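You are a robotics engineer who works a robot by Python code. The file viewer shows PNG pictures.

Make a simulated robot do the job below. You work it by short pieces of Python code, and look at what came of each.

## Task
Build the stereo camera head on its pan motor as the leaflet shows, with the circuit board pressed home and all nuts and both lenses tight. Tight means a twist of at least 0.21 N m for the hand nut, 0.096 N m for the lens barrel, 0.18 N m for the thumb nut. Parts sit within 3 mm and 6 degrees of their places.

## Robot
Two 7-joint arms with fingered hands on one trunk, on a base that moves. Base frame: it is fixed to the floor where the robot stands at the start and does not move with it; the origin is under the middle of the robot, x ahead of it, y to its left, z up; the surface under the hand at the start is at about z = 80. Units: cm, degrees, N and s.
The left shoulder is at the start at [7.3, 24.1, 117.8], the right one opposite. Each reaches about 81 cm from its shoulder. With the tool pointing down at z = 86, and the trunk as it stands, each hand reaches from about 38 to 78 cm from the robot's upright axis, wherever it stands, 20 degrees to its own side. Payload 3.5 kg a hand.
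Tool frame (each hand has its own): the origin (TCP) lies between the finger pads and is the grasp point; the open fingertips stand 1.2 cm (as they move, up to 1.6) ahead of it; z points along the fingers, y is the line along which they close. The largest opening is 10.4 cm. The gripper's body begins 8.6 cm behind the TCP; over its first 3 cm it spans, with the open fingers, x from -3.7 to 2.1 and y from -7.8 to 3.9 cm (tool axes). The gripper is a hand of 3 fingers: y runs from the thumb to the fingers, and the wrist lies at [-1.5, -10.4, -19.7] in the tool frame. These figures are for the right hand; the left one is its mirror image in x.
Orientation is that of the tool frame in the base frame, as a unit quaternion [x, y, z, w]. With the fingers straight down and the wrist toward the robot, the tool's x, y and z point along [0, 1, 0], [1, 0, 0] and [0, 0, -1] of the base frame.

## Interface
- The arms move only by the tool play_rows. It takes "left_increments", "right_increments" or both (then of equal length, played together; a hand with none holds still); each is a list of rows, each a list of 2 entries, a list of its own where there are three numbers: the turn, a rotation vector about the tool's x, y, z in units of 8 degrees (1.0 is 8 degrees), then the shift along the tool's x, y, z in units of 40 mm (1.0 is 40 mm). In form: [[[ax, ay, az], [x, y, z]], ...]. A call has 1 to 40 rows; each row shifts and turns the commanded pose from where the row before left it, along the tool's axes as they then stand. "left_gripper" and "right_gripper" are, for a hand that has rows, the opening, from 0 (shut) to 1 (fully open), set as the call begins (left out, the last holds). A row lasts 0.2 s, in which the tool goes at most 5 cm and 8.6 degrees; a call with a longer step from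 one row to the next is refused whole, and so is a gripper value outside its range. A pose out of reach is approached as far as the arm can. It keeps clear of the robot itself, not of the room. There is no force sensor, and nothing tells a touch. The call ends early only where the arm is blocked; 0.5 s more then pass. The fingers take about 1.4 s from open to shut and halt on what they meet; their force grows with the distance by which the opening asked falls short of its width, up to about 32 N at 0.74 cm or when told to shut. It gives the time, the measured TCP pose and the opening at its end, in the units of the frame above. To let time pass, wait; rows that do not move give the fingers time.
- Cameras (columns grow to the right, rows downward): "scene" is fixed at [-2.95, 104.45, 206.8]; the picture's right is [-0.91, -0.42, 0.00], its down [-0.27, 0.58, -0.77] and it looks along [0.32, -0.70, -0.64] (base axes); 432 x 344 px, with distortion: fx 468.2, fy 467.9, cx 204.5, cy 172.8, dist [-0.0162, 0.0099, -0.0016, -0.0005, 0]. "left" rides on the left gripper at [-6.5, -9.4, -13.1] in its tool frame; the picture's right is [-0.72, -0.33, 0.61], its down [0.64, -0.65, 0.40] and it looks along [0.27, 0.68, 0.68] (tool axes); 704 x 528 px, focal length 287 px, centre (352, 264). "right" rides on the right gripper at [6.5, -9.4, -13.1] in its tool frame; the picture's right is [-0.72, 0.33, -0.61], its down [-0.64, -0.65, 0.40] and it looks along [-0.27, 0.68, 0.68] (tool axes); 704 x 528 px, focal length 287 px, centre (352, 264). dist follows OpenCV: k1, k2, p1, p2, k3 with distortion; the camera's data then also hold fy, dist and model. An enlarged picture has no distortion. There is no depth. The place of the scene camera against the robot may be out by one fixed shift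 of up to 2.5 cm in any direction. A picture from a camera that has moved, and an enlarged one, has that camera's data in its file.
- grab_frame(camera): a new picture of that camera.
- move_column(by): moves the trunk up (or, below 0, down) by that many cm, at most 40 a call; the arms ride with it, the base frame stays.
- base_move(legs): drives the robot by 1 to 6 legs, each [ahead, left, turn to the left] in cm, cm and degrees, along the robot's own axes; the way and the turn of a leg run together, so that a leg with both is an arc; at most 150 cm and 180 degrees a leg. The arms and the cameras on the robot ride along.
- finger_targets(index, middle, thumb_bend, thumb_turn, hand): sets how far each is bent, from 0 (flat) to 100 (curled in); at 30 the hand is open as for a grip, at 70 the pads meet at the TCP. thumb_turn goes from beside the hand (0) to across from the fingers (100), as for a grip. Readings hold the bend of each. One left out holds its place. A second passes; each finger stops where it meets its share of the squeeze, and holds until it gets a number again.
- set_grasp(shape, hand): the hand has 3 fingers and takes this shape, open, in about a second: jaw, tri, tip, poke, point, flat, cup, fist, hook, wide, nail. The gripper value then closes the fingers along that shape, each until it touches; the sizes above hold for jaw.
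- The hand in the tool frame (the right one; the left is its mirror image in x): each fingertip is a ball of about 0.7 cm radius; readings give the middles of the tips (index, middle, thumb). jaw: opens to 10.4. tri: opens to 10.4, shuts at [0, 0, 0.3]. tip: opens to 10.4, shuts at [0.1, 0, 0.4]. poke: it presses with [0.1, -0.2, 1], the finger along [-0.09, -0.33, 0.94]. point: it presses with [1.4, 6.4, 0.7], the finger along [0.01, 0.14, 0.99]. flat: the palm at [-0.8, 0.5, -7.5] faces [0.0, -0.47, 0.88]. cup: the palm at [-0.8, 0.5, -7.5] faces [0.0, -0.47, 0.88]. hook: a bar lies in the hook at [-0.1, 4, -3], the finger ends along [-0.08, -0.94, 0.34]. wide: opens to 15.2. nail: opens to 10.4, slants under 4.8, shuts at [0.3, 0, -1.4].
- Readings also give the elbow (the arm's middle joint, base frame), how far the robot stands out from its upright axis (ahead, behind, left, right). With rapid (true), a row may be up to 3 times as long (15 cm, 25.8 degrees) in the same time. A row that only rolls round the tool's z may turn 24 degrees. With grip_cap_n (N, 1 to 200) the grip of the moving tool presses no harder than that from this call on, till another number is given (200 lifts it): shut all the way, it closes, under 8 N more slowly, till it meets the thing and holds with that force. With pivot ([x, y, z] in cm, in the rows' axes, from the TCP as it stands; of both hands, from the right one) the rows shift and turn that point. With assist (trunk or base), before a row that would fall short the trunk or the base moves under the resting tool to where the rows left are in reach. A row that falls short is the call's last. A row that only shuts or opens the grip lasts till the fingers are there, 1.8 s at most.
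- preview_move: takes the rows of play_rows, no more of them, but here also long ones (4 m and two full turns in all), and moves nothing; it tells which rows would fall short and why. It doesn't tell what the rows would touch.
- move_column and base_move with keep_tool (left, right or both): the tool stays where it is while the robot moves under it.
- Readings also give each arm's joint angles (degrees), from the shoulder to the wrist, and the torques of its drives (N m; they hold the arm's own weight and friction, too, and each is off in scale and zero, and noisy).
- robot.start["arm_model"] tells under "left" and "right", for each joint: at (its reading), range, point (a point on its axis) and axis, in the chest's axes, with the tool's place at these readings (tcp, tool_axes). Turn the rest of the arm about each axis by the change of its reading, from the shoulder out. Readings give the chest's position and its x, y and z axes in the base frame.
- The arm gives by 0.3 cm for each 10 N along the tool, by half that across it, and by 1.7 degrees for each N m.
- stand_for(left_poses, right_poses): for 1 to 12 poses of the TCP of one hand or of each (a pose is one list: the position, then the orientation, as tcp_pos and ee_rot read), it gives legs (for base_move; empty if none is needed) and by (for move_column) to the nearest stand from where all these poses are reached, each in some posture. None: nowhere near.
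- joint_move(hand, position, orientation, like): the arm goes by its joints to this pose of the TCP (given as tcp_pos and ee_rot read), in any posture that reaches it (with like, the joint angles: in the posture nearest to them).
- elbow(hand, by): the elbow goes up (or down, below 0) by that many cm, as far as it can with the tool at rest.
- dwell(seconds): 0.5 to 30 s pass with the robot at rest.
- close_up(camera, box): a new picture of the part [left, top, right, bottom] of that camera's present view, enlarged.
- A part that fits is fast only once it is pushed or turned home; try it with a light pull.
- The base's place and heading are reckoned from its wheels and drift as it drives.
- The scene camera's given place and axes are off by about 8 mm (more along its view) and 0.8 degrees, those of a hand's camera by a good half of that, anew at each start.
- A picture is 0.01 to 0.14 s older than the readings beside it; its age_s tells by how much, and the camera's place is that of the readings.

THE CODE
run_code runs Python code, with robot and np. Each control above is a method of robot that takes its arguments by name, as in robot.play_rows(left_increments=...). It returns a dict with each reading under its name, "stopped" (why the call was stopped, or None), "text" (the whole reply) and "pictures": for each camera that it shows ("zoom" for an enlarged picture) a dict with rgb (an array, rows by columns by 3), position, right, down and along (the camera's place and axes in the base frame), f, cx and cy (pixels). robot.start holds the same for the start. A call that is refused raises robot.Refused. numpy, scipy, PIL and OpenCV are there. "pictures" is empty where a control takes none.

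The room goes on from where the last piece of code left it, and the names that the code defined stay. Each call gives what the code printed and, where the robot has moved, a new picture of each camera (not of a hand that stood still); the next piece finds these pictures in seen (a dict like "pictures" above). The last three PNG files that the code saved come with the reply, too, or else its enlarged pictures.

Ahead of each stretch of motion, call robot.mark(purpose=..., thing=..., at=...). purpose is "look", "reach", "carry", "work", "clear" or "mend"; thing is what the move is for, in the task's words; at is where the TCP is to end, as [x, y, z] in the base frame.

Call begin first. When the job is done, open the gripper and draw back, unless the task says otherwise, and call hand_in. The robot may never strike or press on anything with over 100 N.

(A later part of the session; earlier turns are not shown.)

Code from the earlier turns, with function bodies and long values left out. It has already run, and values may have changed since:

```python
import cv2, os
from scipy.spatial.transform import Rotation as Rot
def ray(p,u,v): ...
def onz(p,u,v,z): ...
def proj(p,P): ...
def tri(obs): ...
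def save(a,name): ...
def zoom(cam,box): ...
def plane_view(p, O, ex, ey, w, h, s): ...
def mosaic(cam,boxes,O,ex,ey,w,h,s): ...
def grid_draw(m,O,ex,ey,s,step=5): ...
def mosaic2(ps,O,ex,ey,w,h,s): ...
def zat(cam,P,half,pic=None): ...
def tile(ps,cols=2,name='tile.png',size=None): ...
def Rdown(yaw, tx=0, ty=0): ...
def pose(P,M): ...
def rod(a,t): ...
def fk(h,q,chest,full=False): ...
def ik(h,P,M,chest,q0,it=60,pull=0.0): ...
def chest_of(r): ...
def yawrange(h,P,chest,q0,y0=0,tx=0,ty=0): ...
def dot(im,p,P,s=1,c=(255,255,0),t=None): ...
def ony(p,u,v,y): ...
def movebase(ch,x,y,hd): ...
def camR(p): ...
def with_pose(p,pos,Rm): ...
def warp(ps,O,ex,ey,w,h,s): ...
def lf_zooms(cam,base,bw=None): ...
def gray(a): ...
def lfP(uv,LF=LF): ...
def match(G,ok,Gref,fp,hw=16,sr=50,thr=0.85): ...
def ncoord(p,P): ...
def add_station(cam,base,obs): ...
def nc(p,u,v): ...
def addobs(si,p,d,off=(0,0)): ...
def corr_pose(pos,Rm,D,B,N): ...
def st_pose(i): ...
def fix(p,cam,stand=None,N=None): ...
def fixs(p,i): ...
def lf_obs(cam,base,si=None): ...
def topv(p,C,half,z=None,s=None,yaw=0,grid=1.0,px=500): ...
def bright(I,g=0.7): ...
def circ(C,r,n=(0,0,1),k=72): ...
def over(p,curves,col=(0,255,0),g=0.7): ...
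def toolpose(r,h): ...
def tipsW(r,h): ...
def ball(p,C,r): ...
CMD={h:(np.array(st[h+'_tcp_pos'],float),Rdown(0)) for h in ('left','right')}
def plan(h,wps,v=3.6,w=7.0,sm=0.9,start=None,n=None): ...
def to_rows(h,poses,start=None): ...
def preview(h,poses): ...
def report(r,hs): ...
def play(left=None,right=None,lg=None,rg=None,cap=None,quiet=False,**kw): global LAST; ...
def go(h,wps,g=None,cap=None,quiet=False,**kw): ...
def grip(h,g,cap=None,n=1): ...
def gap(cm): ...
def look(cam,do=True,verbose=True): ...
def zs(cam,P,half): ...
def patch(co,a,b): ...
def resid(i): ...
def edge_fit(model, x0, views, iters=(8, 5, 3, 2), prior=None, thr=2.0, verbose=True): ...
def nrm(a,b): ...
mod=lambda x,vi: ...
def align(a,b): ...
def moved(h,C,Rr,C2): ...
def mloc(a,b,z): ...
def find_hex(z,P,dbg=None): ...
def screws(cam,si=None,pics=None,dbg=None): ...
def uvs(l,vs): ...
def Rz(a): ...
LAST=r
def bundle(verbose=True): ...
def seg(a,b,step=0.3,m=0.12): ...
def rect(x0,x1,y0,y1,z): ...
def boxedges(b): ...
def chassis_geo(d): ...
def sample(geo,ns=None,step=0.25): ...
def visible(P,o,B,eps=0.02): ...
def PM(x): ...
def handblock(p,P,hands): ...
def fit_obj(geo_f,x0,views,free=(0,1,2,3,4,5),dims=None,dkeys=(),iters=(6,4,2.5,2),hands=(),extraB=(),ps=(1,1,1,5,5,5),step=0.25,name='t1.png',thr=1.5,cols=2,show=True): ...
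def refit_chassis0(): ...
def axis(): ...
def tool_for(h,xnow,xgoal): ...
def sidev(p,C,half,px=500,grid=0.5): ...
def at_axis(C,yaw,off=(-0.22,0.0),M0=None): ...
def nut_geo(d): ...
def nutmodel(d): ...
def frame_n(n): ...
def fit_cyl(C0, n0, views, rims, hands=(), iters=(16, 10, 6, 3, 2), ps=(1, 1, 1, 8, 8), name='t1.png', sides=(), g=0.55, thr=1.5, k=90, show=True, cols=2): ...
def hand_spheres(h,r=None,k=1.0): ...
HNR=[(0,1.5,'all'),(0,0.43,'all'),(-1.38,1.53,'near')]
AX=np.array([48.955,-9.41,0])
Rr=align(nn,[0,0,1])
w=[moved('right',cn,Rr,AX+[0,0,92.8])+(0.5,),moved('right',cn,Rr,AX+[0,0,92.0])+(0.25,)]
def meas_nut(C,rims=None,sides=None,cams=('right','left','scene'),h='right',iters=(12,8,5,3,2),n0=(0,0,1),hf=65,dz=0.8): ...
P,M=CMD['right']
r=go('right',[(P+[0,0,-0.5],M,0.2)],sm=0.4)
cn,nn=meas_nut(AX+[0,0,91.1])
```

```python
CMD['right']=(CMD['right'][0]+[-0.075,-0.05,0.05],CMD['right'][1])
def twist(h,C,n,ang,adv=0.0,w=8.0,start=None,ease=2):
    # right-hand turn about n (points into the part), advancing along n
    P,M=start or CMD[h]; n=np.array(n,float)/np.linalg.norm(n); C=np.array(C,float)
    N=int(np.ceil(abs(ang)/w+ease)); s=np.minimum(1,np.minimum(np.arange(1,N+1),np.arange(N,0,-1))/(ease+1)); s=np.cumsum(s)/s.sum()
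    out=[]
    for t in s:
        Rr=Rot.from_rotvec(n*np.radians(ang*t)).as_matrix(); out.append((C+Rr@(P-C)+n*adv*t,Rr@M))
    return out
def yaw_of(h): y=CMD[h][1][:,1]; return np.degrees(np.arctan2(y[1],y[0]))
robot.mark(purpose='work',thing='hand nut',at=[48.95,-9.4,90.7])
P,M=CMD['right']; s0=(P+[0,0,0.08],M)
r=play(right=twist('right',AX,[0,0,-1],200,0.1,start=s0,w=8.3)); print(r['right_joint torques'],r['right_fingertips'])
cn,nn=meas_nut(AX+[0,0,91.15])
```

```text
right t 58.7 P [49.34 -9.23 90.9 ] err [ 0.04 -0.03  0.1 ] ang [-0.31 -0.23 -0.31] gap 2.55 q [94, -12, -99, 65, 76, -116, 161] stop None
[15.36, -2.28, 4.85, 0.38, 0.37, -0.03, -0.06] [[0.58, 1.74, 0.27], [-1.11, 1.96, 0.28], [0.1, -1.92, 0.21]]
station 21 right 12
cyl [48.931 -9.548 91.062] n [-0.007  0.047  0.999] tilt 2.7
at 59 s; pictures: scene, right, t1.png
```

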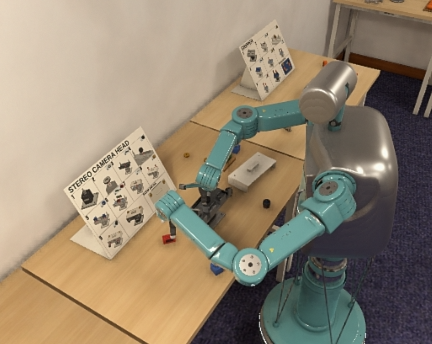

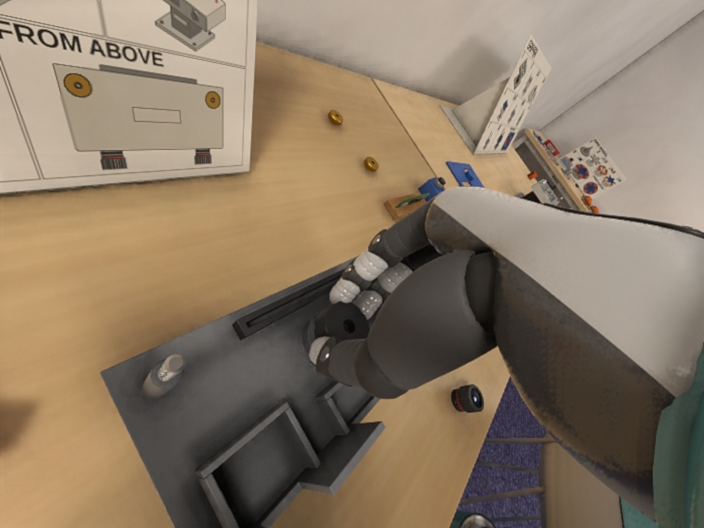

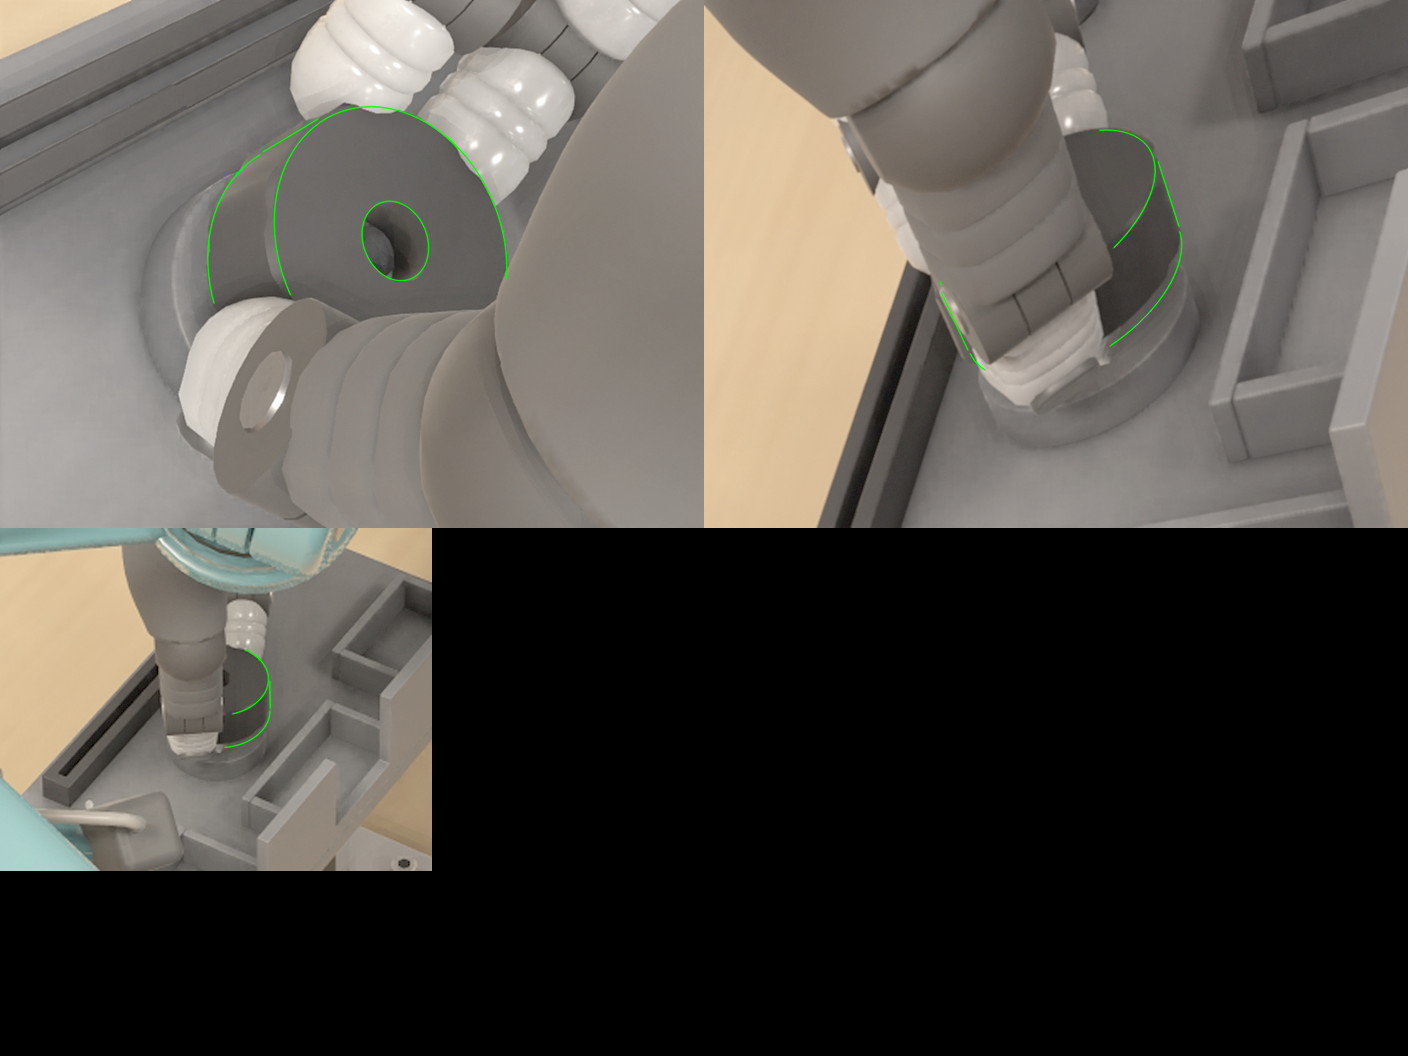

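```python
def regrip_pose(C,yaw,dz,off=(-0.36,0.03)):
    M=Rdown(yaw); return np.array(C,float)+[0,0,dz]-M[:,0]*off[0]-M[:,1]*off[1],M
def back_stroke(h,C,yaw0,yaw1,dz,op,off=(-0.36,0.03),w=15):
    P,M=CMD[h]; s=regrip_pose(C,yaw0,dz,off)
    play(**{h:[((P+s[0])/2,M),s],h[0]+'g':gap(op)},quiet=True)
    return play(**{h:twist(h,C,[0,0,1],yaw1-yaw0,0,w=w)},rapid=True)
Ct=AX+[0,0,91.06]
r=back_stroke('right',Ct,-70,135,-0.15,4.1)
print(r['right_fingertips'],r['right_joint torques'])
cn,nn=meas_nut(Ct)
```

```text
right t 63.8 P [48.8  -9.64 91.13] err [0.08 0.05 0.22] ang [ 0.    0.   -0.08] gap 4.15 q [93, 17, -95, 74, 122, -67, -71] stop None
[[0.6, 2.68, 0.36], [-1.1, 2.77, 0.37], [-0.02, -2.81, 0.3]] [19.26, -0.14, 5.64, -0.07, 0.41, 0.37, 0.04]
station 22 right 6
cyl [48.949 -9.399 91.268] n [-0.034 -0.029  0.999] tilt 2.5
at 64 s; pictures: scene, right, t1.png
```

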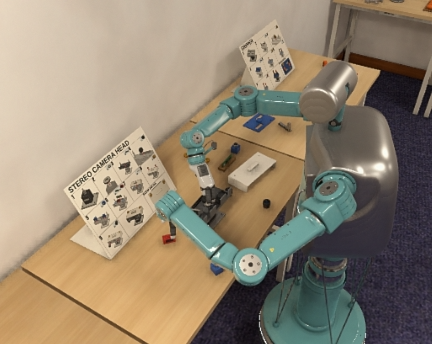

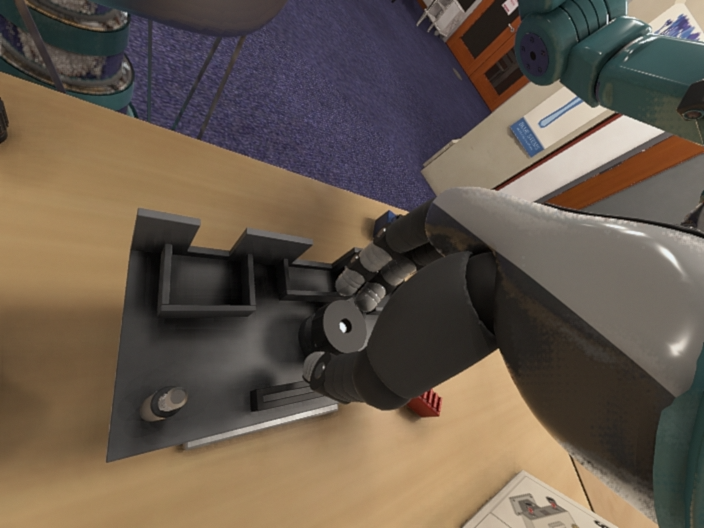

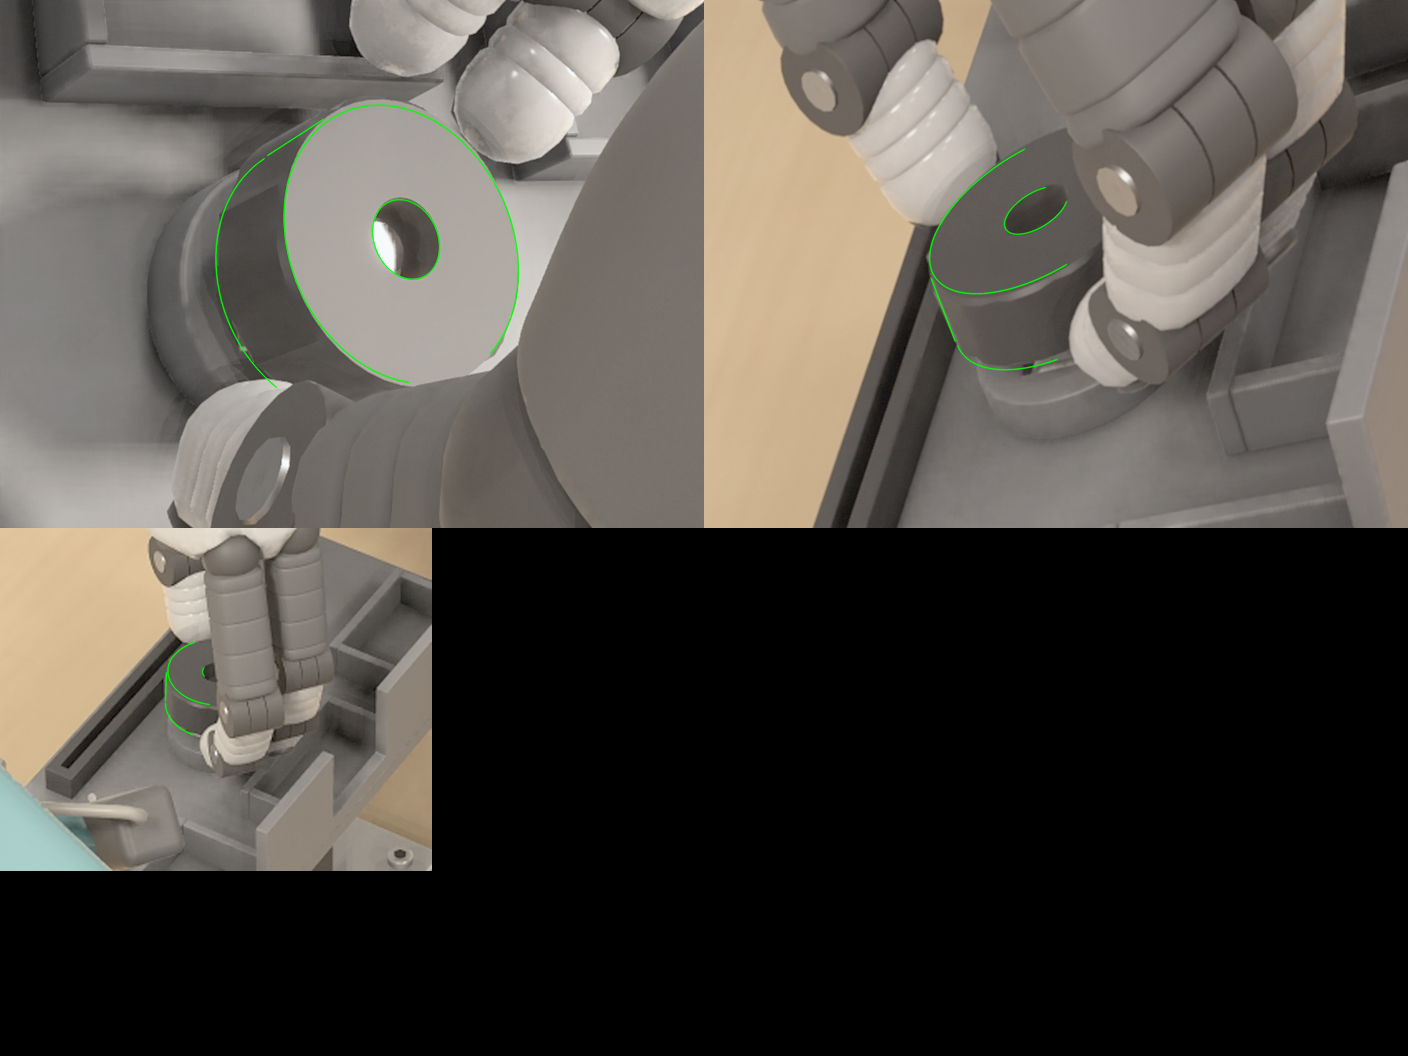

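```python
def nut_z(C,rims,sides,cams=('left',),h='right',iters=(6,4,2),name='t1.png',n0=(0,0,1),show=True,dz=0.8):
    vs=[zs(c,np.array(C)-np.array(n0)*dz,{'scene':18}.get(c,58)) for c in cams]
    return fit_cyl(C,n0,vs,rims,hand_spheres(h),sides=sides,iters=iters,ps=(0.003,0.003,1,0.01,0.01),name=name,show=show)[0]
HS=[(-1.3,-0.1,1.54)]
for cams in (('left',),('right',),('scene',)): c_=nut_z(AX+[0,0,91.22],HNR,HS,cams,show=cams[0]=='left')
a=twist('right',AX,[0,0,1],70,0,w=12); b=twist('right',AX,[0,0,-1],275,0,w=12,start=a[-1])
print(preview('right',a+b))
```

```text
cyl [48.973 -9.409 91.256] n [-0.  0.  1.] tilt 0.0
cyl [48.983 -9.659 91.582] n [0. 0. 1.] tilt 0.0
cyl [49.02  -9.41  91.272] n [-0.  0.  1.] tilt 0.0
every row is in reach
right fingertips at the last pose, as now bent (base frame): [[50.7, -11.5, 90.7], [49.1, -12.1, 90.7], [48.3, -6.5, 90.8]]
at 64 s; pictures: scene, t1.png
```

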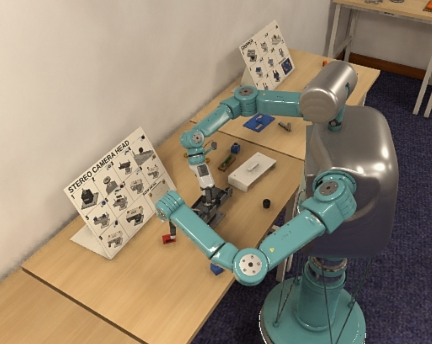

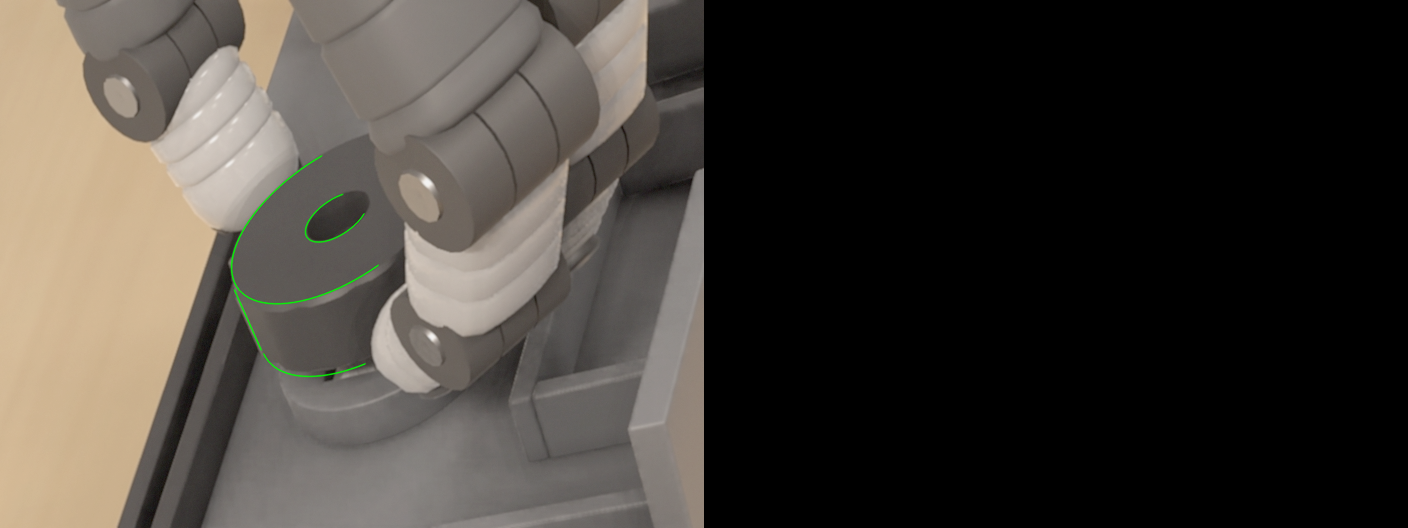

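```python
LOG=[]
def snap(C,tag,h='right',cams=('left','right')):
    look(h,do=False)
    d={c:zs(c,np.array(C)-[0,0,0.8],65 if c==h else 58) for c in cams}; d['tag']=tag; d['r']=LAST; d['yaw']=yaw_of(h); LOG.append(d); return d
Ct=AX+[0,0,91.25]
snap(Ct,'open135')
P,M=CMD['right']
r=play(right=twist('right',AX,[0,0,1],65,0.15,w=14),rapid=True)
snap(Ct,'open200')
r=grip('right',0,cap=15)
snap(Ct,'shut200')
r=play(right=twist('right',AX,[0,0,-1],270,0.2,w=12),rapid=True); print(r['right_joint torques'],r['right_fingertips'])
snap(Ct,'shut-70')
tile([bright(d[c]['rgb'],0.55) for d in LOG for c in ('right','left')],4,'t1.png',size=(470,352))
```

```text
station 23 right 6
right t 65.6 P [49.03 -9.72 91.22] err [-0.08  0.02  0.16] ang [ 0.2   0.28 -0.21] gap 4.15 q [93, -14, -96, 28, 115, -112, -139] stop None
station 24 right 0
right t 67.2 P [49.15 -9.61 91.17] err [0.04 0.13 0.11] ang [-0.09  0.07 -0.37] gap 2.65 q [93, -14, -96, 29, 115, -112, -139] stop None
  tips [[0.53, 1.89, 0.37], [-1.13, 1.96, 0.38], [0.08, -2.03, 0.25]] bend [61.0, 61.0, 59.0, 100.0]
station 25 right 0
right t 72.7 P [49.39 -9.37 90.99] err [ 0.11 -0.11  0.13] ang [-0.28 -0.4  -0.44] gap 2.41 q [95, -12, -100, 63, 78, -115, 160] stop None
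[14.73, -1.14, 4.87, -0.19, 0.3, 0.18, -0.03] [[0.6, 1.72, 0.42], [-1.13, 1.96, 0.38], [0.02, -2.07, 0.25]]
station 26 right 12
at 73 s; pictures: scene, right, t1.png
```

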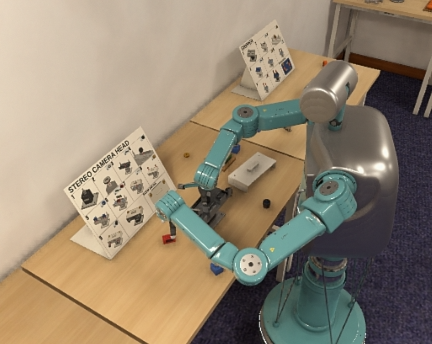

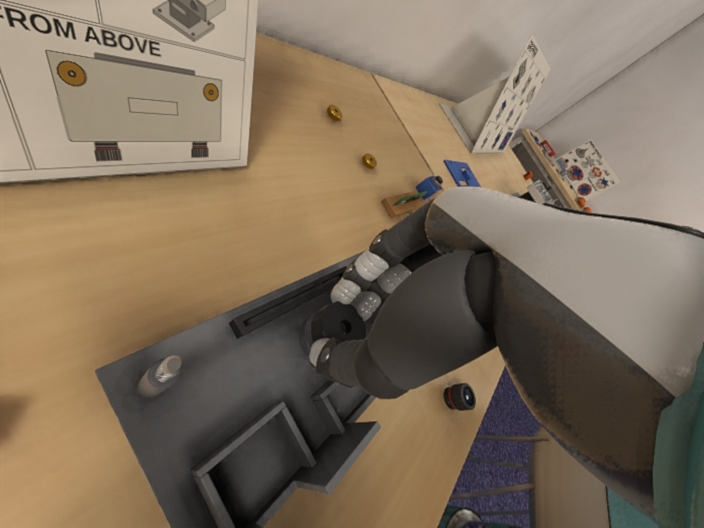

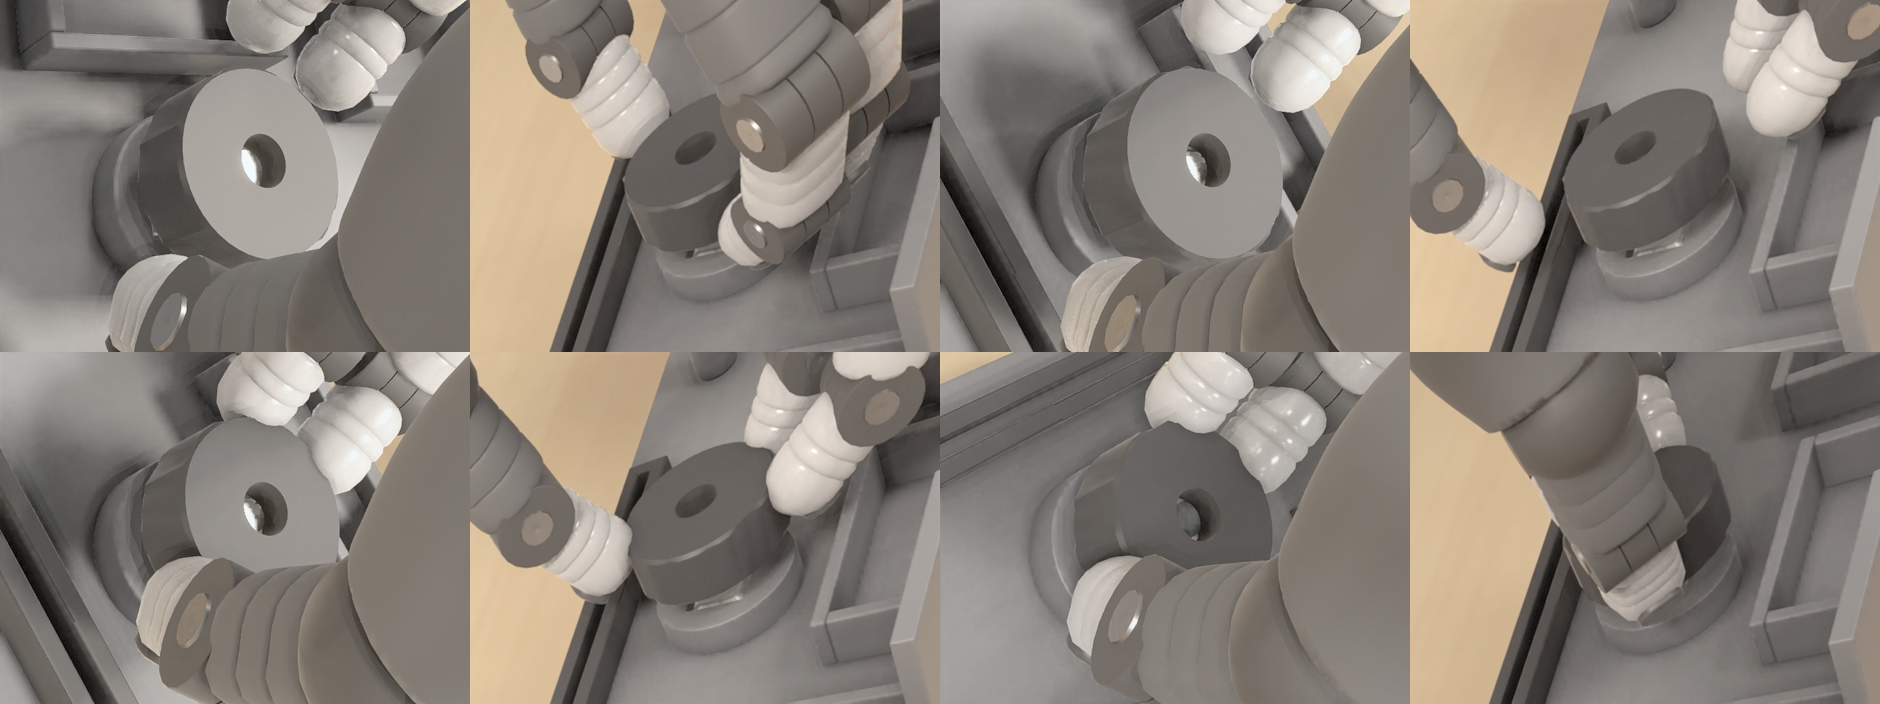

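```python
Ct=AX+[0,0,91.15]
r=back_stroke('right',Ct,-70,200,-0.2,4.1)
d=snap(AX+[0,0,91.25],'open200')
def zfit(v,C,rims,r,h='right',n0=(0,0,1),sides=(),iters=(8,5,3,2)):
    return fit_cyl(C,n0,[v],rims,hand_spheres(h,r),sides=sides,iters=iters,ps=(0.0005,0.0005,1,0.002,0.002),show=False)[0]
ims=[]
for d in (LOG[1],LOG[-1]):
    c_=zfit(d['left'],AX+[0,0,91.2],[(0,1.5,'all'),(0,0.43,'all')],d['r'])
    ims.append(over(d['left'],[circ(c_,1.5),circ(c_,0.43),circ(c_-[0,0,1.3],1.5)],g=0.5))
    ims.append(topv(d['right'],c_,2,grid=0,px=528))
tile(ims,2,'t1.png')
```

```text
right t 78.6 P [49.05 -9.62 91.09] err [-0.06  0.12  0.14] ang [ 0.16  0.03 -0.05] gap 4.03 q [92, -14, -96, 29, 115, -111, -139] stop None
station 27 right 0
cyl [48.955 -9.41  91.275] n [-0.  0.  1.] tilt 0.0
cyl [48.955 -9.41  91.167] n [-0.  0.  1.] tilt 0.0
at 79 s; pictures: scene, right, t1.png
```

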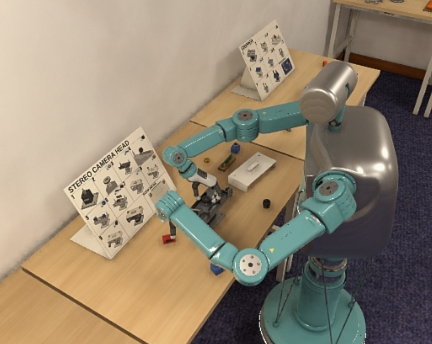

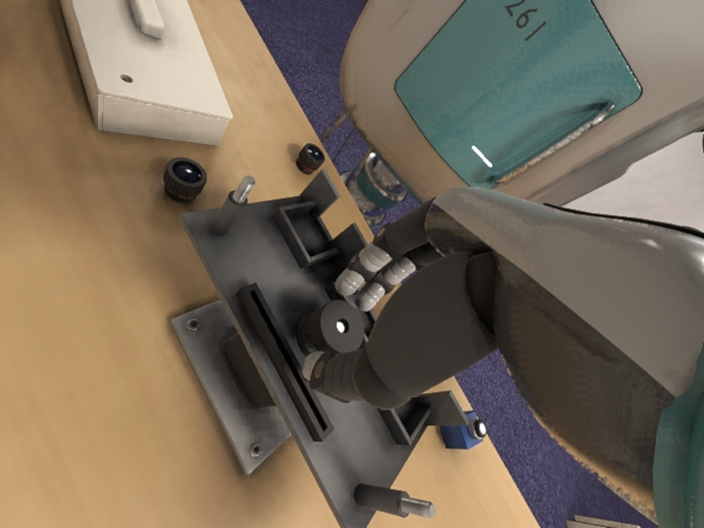

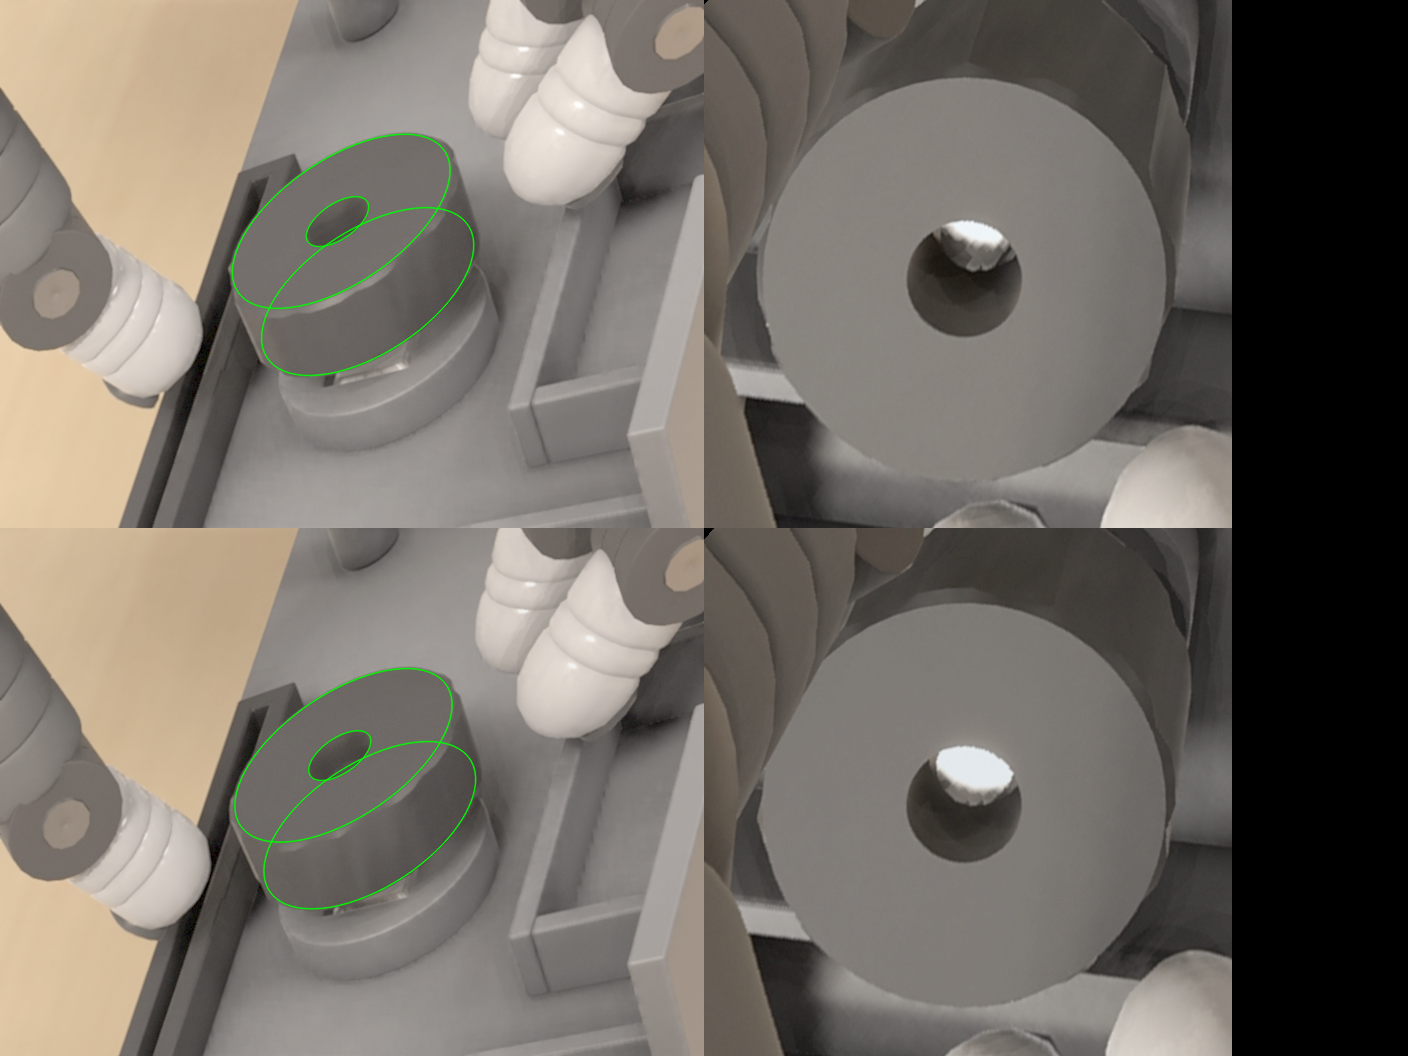

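```python
zt=91.167
for k in range(3):
    play(right=[CMD['right']],rg=0,cap=15,quiet=True)
    r=play(right=twist('right',AX,[0,0,-1],270,0.12,w=13),rapid=True); print(r['right_joint torques'],r['right_fingertips'])
    r=back_stroke('right',AX+[0,0,zt-0.108],-70,200,-0.2,4.1)
    d=snap(AX+[0,0,91.25],'open200')
    z_=zfit(d['left'],AX+[0,0,zt-0.1],[(0,1.5,'all'),(0,0.43,'all')],d['r'])[2]; dz=zt-z_; zt=z_; print('advance',dz)
    if dz<0.075: break
tile([over(d['left'],[circ(AX+[0,0,zt],1.5)],g=0.5),bright(d['right']['rgb'],0.5)],2,'t1.png')
```

```text
right t 85.1 P [49.42 -9.32 90.9 ] err [ 0.14 -0.06  0.07] ang [ 0.01 -0.7  -0.19] gap 2.4 q [95, -12, -100, 65, 78, -115, 160] stop None
[17.18, -0.78, 4.51, -0.99, -0.31, 0.61, 0.03] [[0.7, 1.69, 0.23], [-1.17, 1.88, 0.37], [0.02, -2.01, 0.26]]
right t 90.9 P [48.97 -9.72 91.01] err [-0.14  0.02  0.15] ang [ 0.09 -0.07 -0.05] gap 4.19 q [93, -13, -98, 29, 117, -111, -139] stop None
station 28 right 0
cyl [48.955 -9.41  91.045] n [-0.  0.  1.] tilt 0.0
advance 0.12245503031155636
right t 97.4 P [49.32 -9.29 90.86] err [ 0.04 -0.03  0.12] ang [ 0.12 -0.68 -0.19] gap 2.39 q [94, -12, -99, 64, 77, -116, 160] stop None
[17.24, -0.84, 4.44, -0.9, -0.46, 0.54, 0.04] [[0.7, 1.69, 0.43], [-1.1, 1.96, 0.44], [0.12, -2.03, 0.33]]
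right t 103.2 P [49.02 -9.68 90.82] err [-0.09  0.06  0.08] ang [-0.03  0.16 -0.05] gap 4.08 q [92, -14, -95, 28, 113, -112, -139] stop None
station 29 right 0
cyl [48.955 -9.41  90.968] n [-0.  0.  1.] tilt 0.0
advance 0.0762310375380082
right t 109.4 P [49.33 -9.27 90.66] err [ 0.05 -0.01  0.04] ang [-0.26 -0.51  0.15] gap 2.42 q [94, -12, -100, 64, 77, -115, 160] stop None
[17.51, -1.27, 4.5, -0.61, -0.37, 1.02, 0.13] [[0.63, 1.79, 0.39], [-1.22, 1.79, 0.44], [0.07, -1.96, 0.23]]
right t 115.3 P [49.06 -9.69 90.66] err [-0.05  0.05 -0.  ] ang [-0.09  0.07 -0.46] gap 4.2 q [92, -14, -95, 28, 113, -112, -140] stop None
station 30 right 0
cyl [48.955 -9.41  90.885] n [-0.  0.  1.] tilt 0.0
advance 0.08357762012695957
at 115 s; pictures: scene, right, t1.png
```

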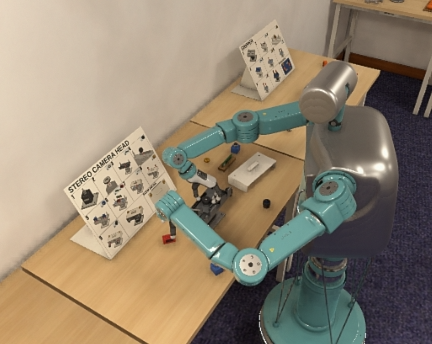

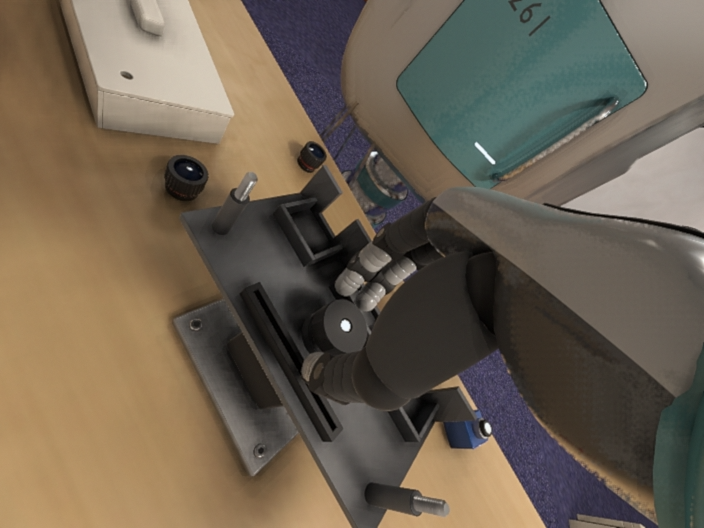

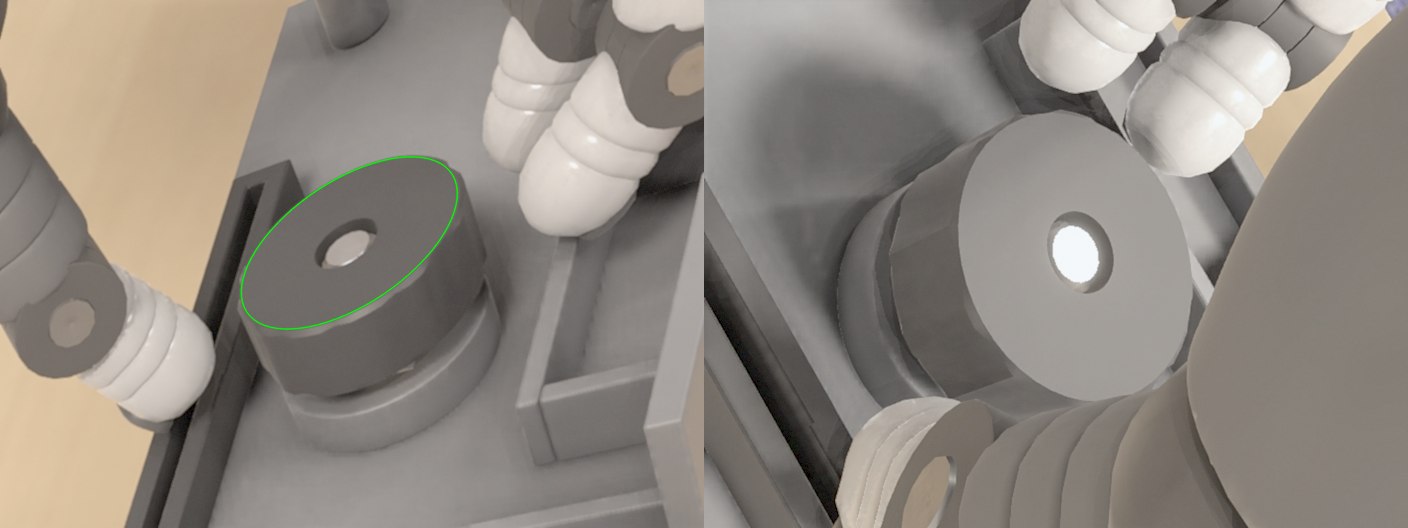

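```python
play(right=[CMD['right']],rg=0,cap=15,quiet=True)
a=snap(AX+[0,0,zt],'shut200')
r=play(right=twist('right',AX,[0,0,-1],270,0.10,w=13),rapid=True); print(r['right_joint torques'],r['right_fingertips'])
b=snap(AX+[0,0,zt-0.09],'shut-70')
def toolview(d,h='right',C=(-0.36,0.03,-0.15),half=2.2,px=528,g=0.5):
    P,M=toolpose(d['r'],h); v=d[h]; s=px/(2*half); C=P+M@np.array(C)
    I,ok=warp([v],C+half*M[:,0]+half*M[:,1],-M[:,0],-M[:,1],2*half+1e-6,2*half+1e-6,s); return bright(I,g)
def stretch(I,lo=1,hi=70):
    G=cv2.GaussianBlur(I,(0,0),1.0).astype(float); a,b=np.percentile(G,[lo,hi]); return np.clip((G-a)/(b-a)*255,0,255).astype(np.uint8)
tile([stretch(a['right']['rgb']),stretch(b['right']['rgb']),stretch(a['left']['rgb']),stretch(b['left']['rgb'])],2,'t1.png')
```

```text
station 31 right 0
right t 121.7 P [49.85 -9.29 90.52] err [ 0.57 -0.03 -0.04] ang [ 0.2  -1.13 -0.08] gap 2.17 q [93, -12, -99, 63, 75, -116, 159] stop None
[14.65, -3.75, 5.17, 2.1, 1.56, -1.51, -0.26] [[0.65, 1.22, 0.3], [-1.15, 1.93, 0.44], [0.46, -1.55, 0.21]]
station 32 right 12
at 122 s; pictures: scene, right, t1.png
```

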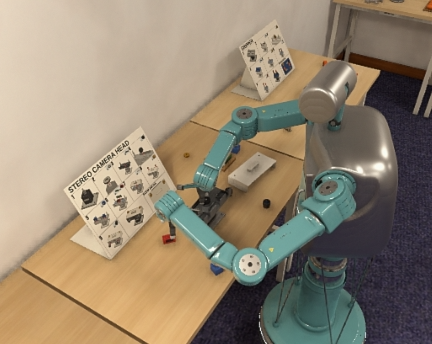

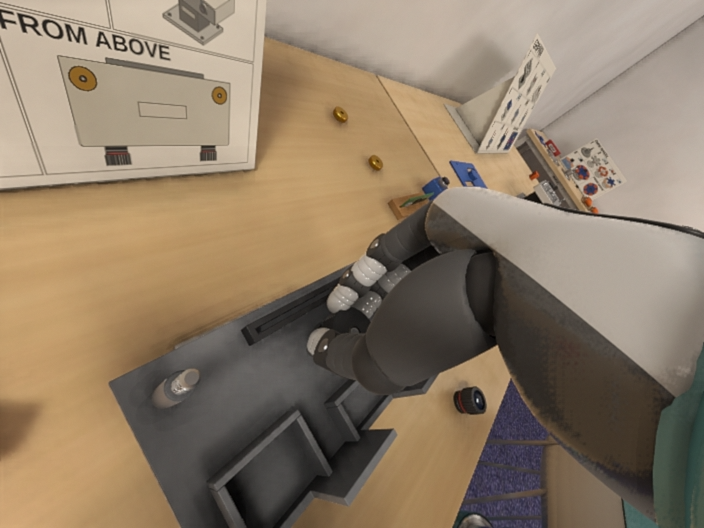

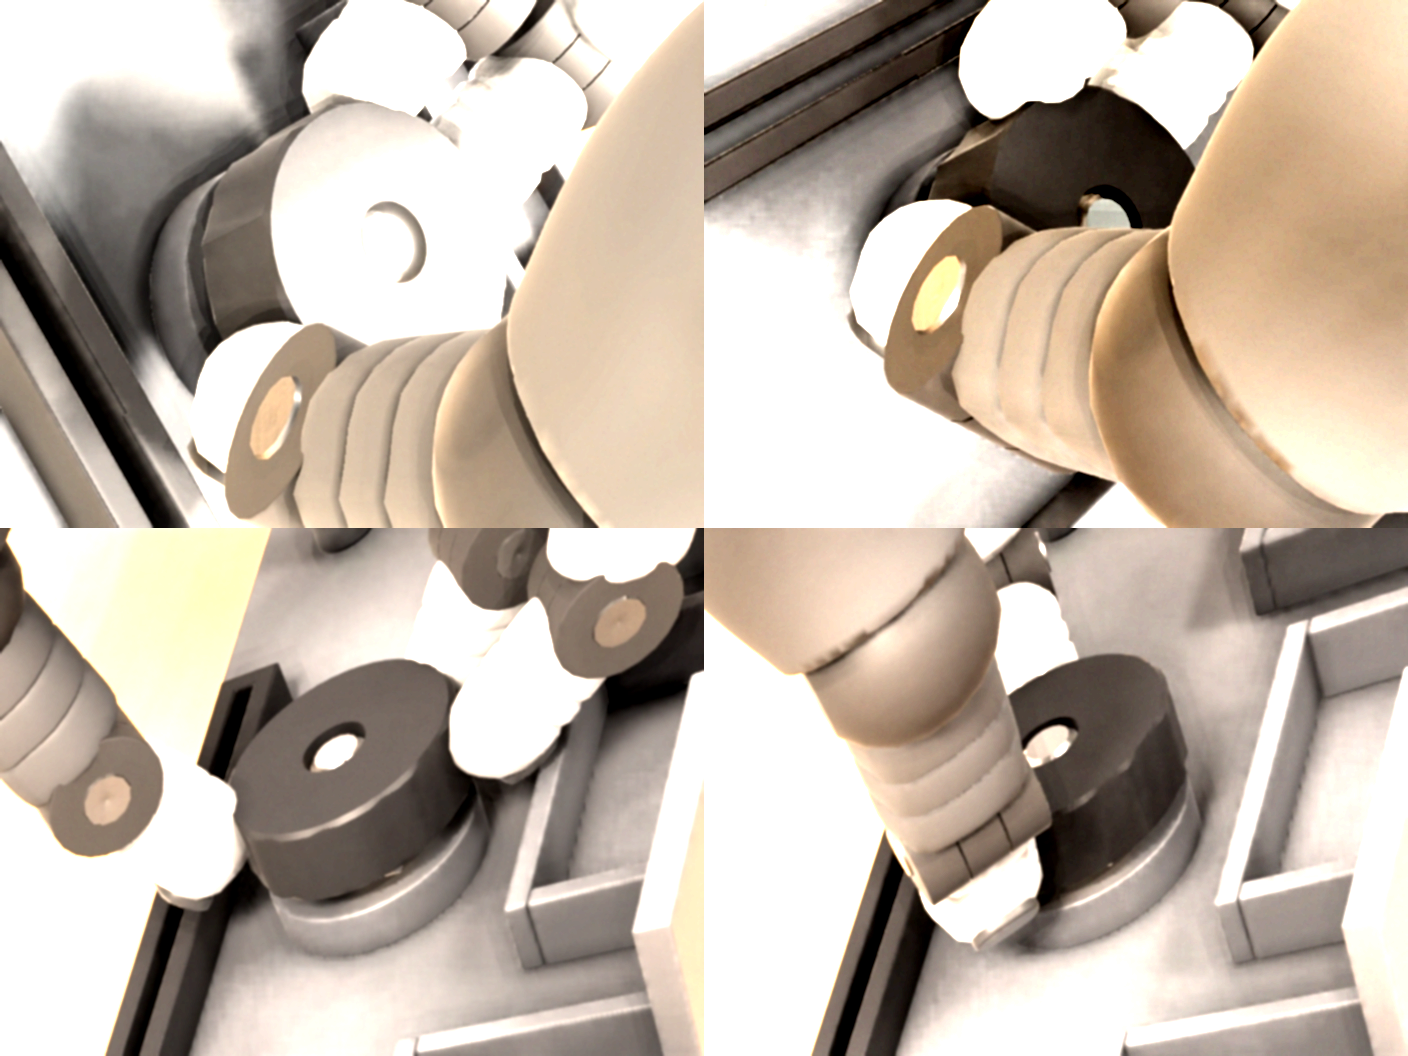

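```python
def wrench(h,r,r0=None,dtau=None,C=None):
    q=np.array(r[h+'_joint angles']); P,M,pts,axs=fk(h,q,chest_of(r),True); C=P if C is None else np.array(C)
    J=np.r_[np.cross(axs,(C-pts)/100).T,axs.T]
    d=np.array(r[h+'_joint torques'])-np.array(r0[h+'_joint torques']) if dtau is None else dtau
    sg=np.array([.7,.7,.5,.5,.1,.1,.04]); A=J.T/sg[:,None]
    w=np.linalg.lstsq(A,d/sg,rcond=None)[0]; sd=np.sqrt(np.diag(np.linalg.inv(A.T@A)))
    return w,sd
print(wrench('right',r,dtau=np.array(r['right_joint torques'])-[17.3,-0.9,4.5,-0.8,-0.35,0.7,0.06],C=AX+[0,0,90.3]))
print(zfit(b['left'],AX+[0,0,90.8],[(0,1.5,'all'),(0,0.43,'all')],b['r']))
```

```text
(array([-15.154,  -7.855,   4.653,  -0.   ,  -1.085,   0.407]), array([2.137, 4.365, 1.508, 0.947, 0.406, 0.379]))
cyl [48.955 -9.41  90.829] n [ 0. -0.  1.] tilt 0.0
[48.955 -9.41  90.829]
at 122 s; pictures: none, as the robot has not moved
```

```python
zt=90.83
P,M=CMD['right']; s=regrip_pose(AX+[0,0,zt],-70,-0.17,off=(-0.25,0.03))
play(right=[CMD['right']]*2,rg=gap(4.2),quiet=True)
ps=twist('right',AX,[0,0,1],70,0,w=13,start=s)
r=play(right=ps,rapid=True); a0=snap(AX+[0,0,zt],'open0')
r0=grip('right',0,cap=32); a=snap(AX+[0,0,zt],'shut0'); print(r0['right_joint torques'])
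r=play(right=twist('right',AX,[0,0,-1],20,0,w=5,ease=1)); print(r['right_joint torques'],r['right_fingertips'],wrench('right',r,r0,C=AX+[0,0,90.3]))
b=snap(AX+[0,0,zt],'shut-20')
def stretch(I,lo=1,hi=85):
    G=cv2.GaussianBlur(I,(0,0),0.8).astype(float)**0.6; a,b=np.percentile(G,[lo,hi]); return np.clip((G-a)/(b-a)*255,0,255).astype(np.uint8)
tile([stretch(d[c]['rgb']) for c in ('right','left') for d in (a,b)],2,'t1.png')
```

```text
right t 125.0 P [48.95 -9.07 90.67] err [0.03 0.09 0.01] ang [-0.32 -0.32 -0.32] gap 4.16 q [99, 7, -105, 104, 53, -92, 116] stop None
station 33 right 64
right t 126.5 P [48.78 -8.82 90.69] err [-0.14  0.34  0.03] ang [ 0.   -0.16 -0.24] gap 1.98 q [99, 7, -105, 104, 53, -92, 116] stop None
  tips [[0.73, 1.51, 0.36], [-1.22, 2.06, 0.39], [-0.08, -1.71, 0.29]] bend [64.0, 60.0, 62.0, 100.0]
station 34 right 67
[17.12, 2.15, 4.47, -0.23, 0.05, -1.64, -0.1]
right t 127.9 P [48.85 -8.76 90.63] err [-0.16  0.4  -0.03] ang [-0.03 -0.16  0.21] gap 1.93 q [96, 1, -101, 94, 58, -103, 129] stop None
[15.26, 2.03, 4.07, -0.8, 0.52, -2.78, -0.03] [[0.89, 1.41, 0.34], [-1.22, 2.06, 0.39], [-0.08, -1.71, 0.29]] (array([-1.398,  3.012, -1.108, -1.589, -0.356, -1.056]), array([1.436, 3.126, 1.45 , 0.644, 0.315, 0.347]))
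station 35 right 49
at 128 s; pictures: scene, right, t1.png
```

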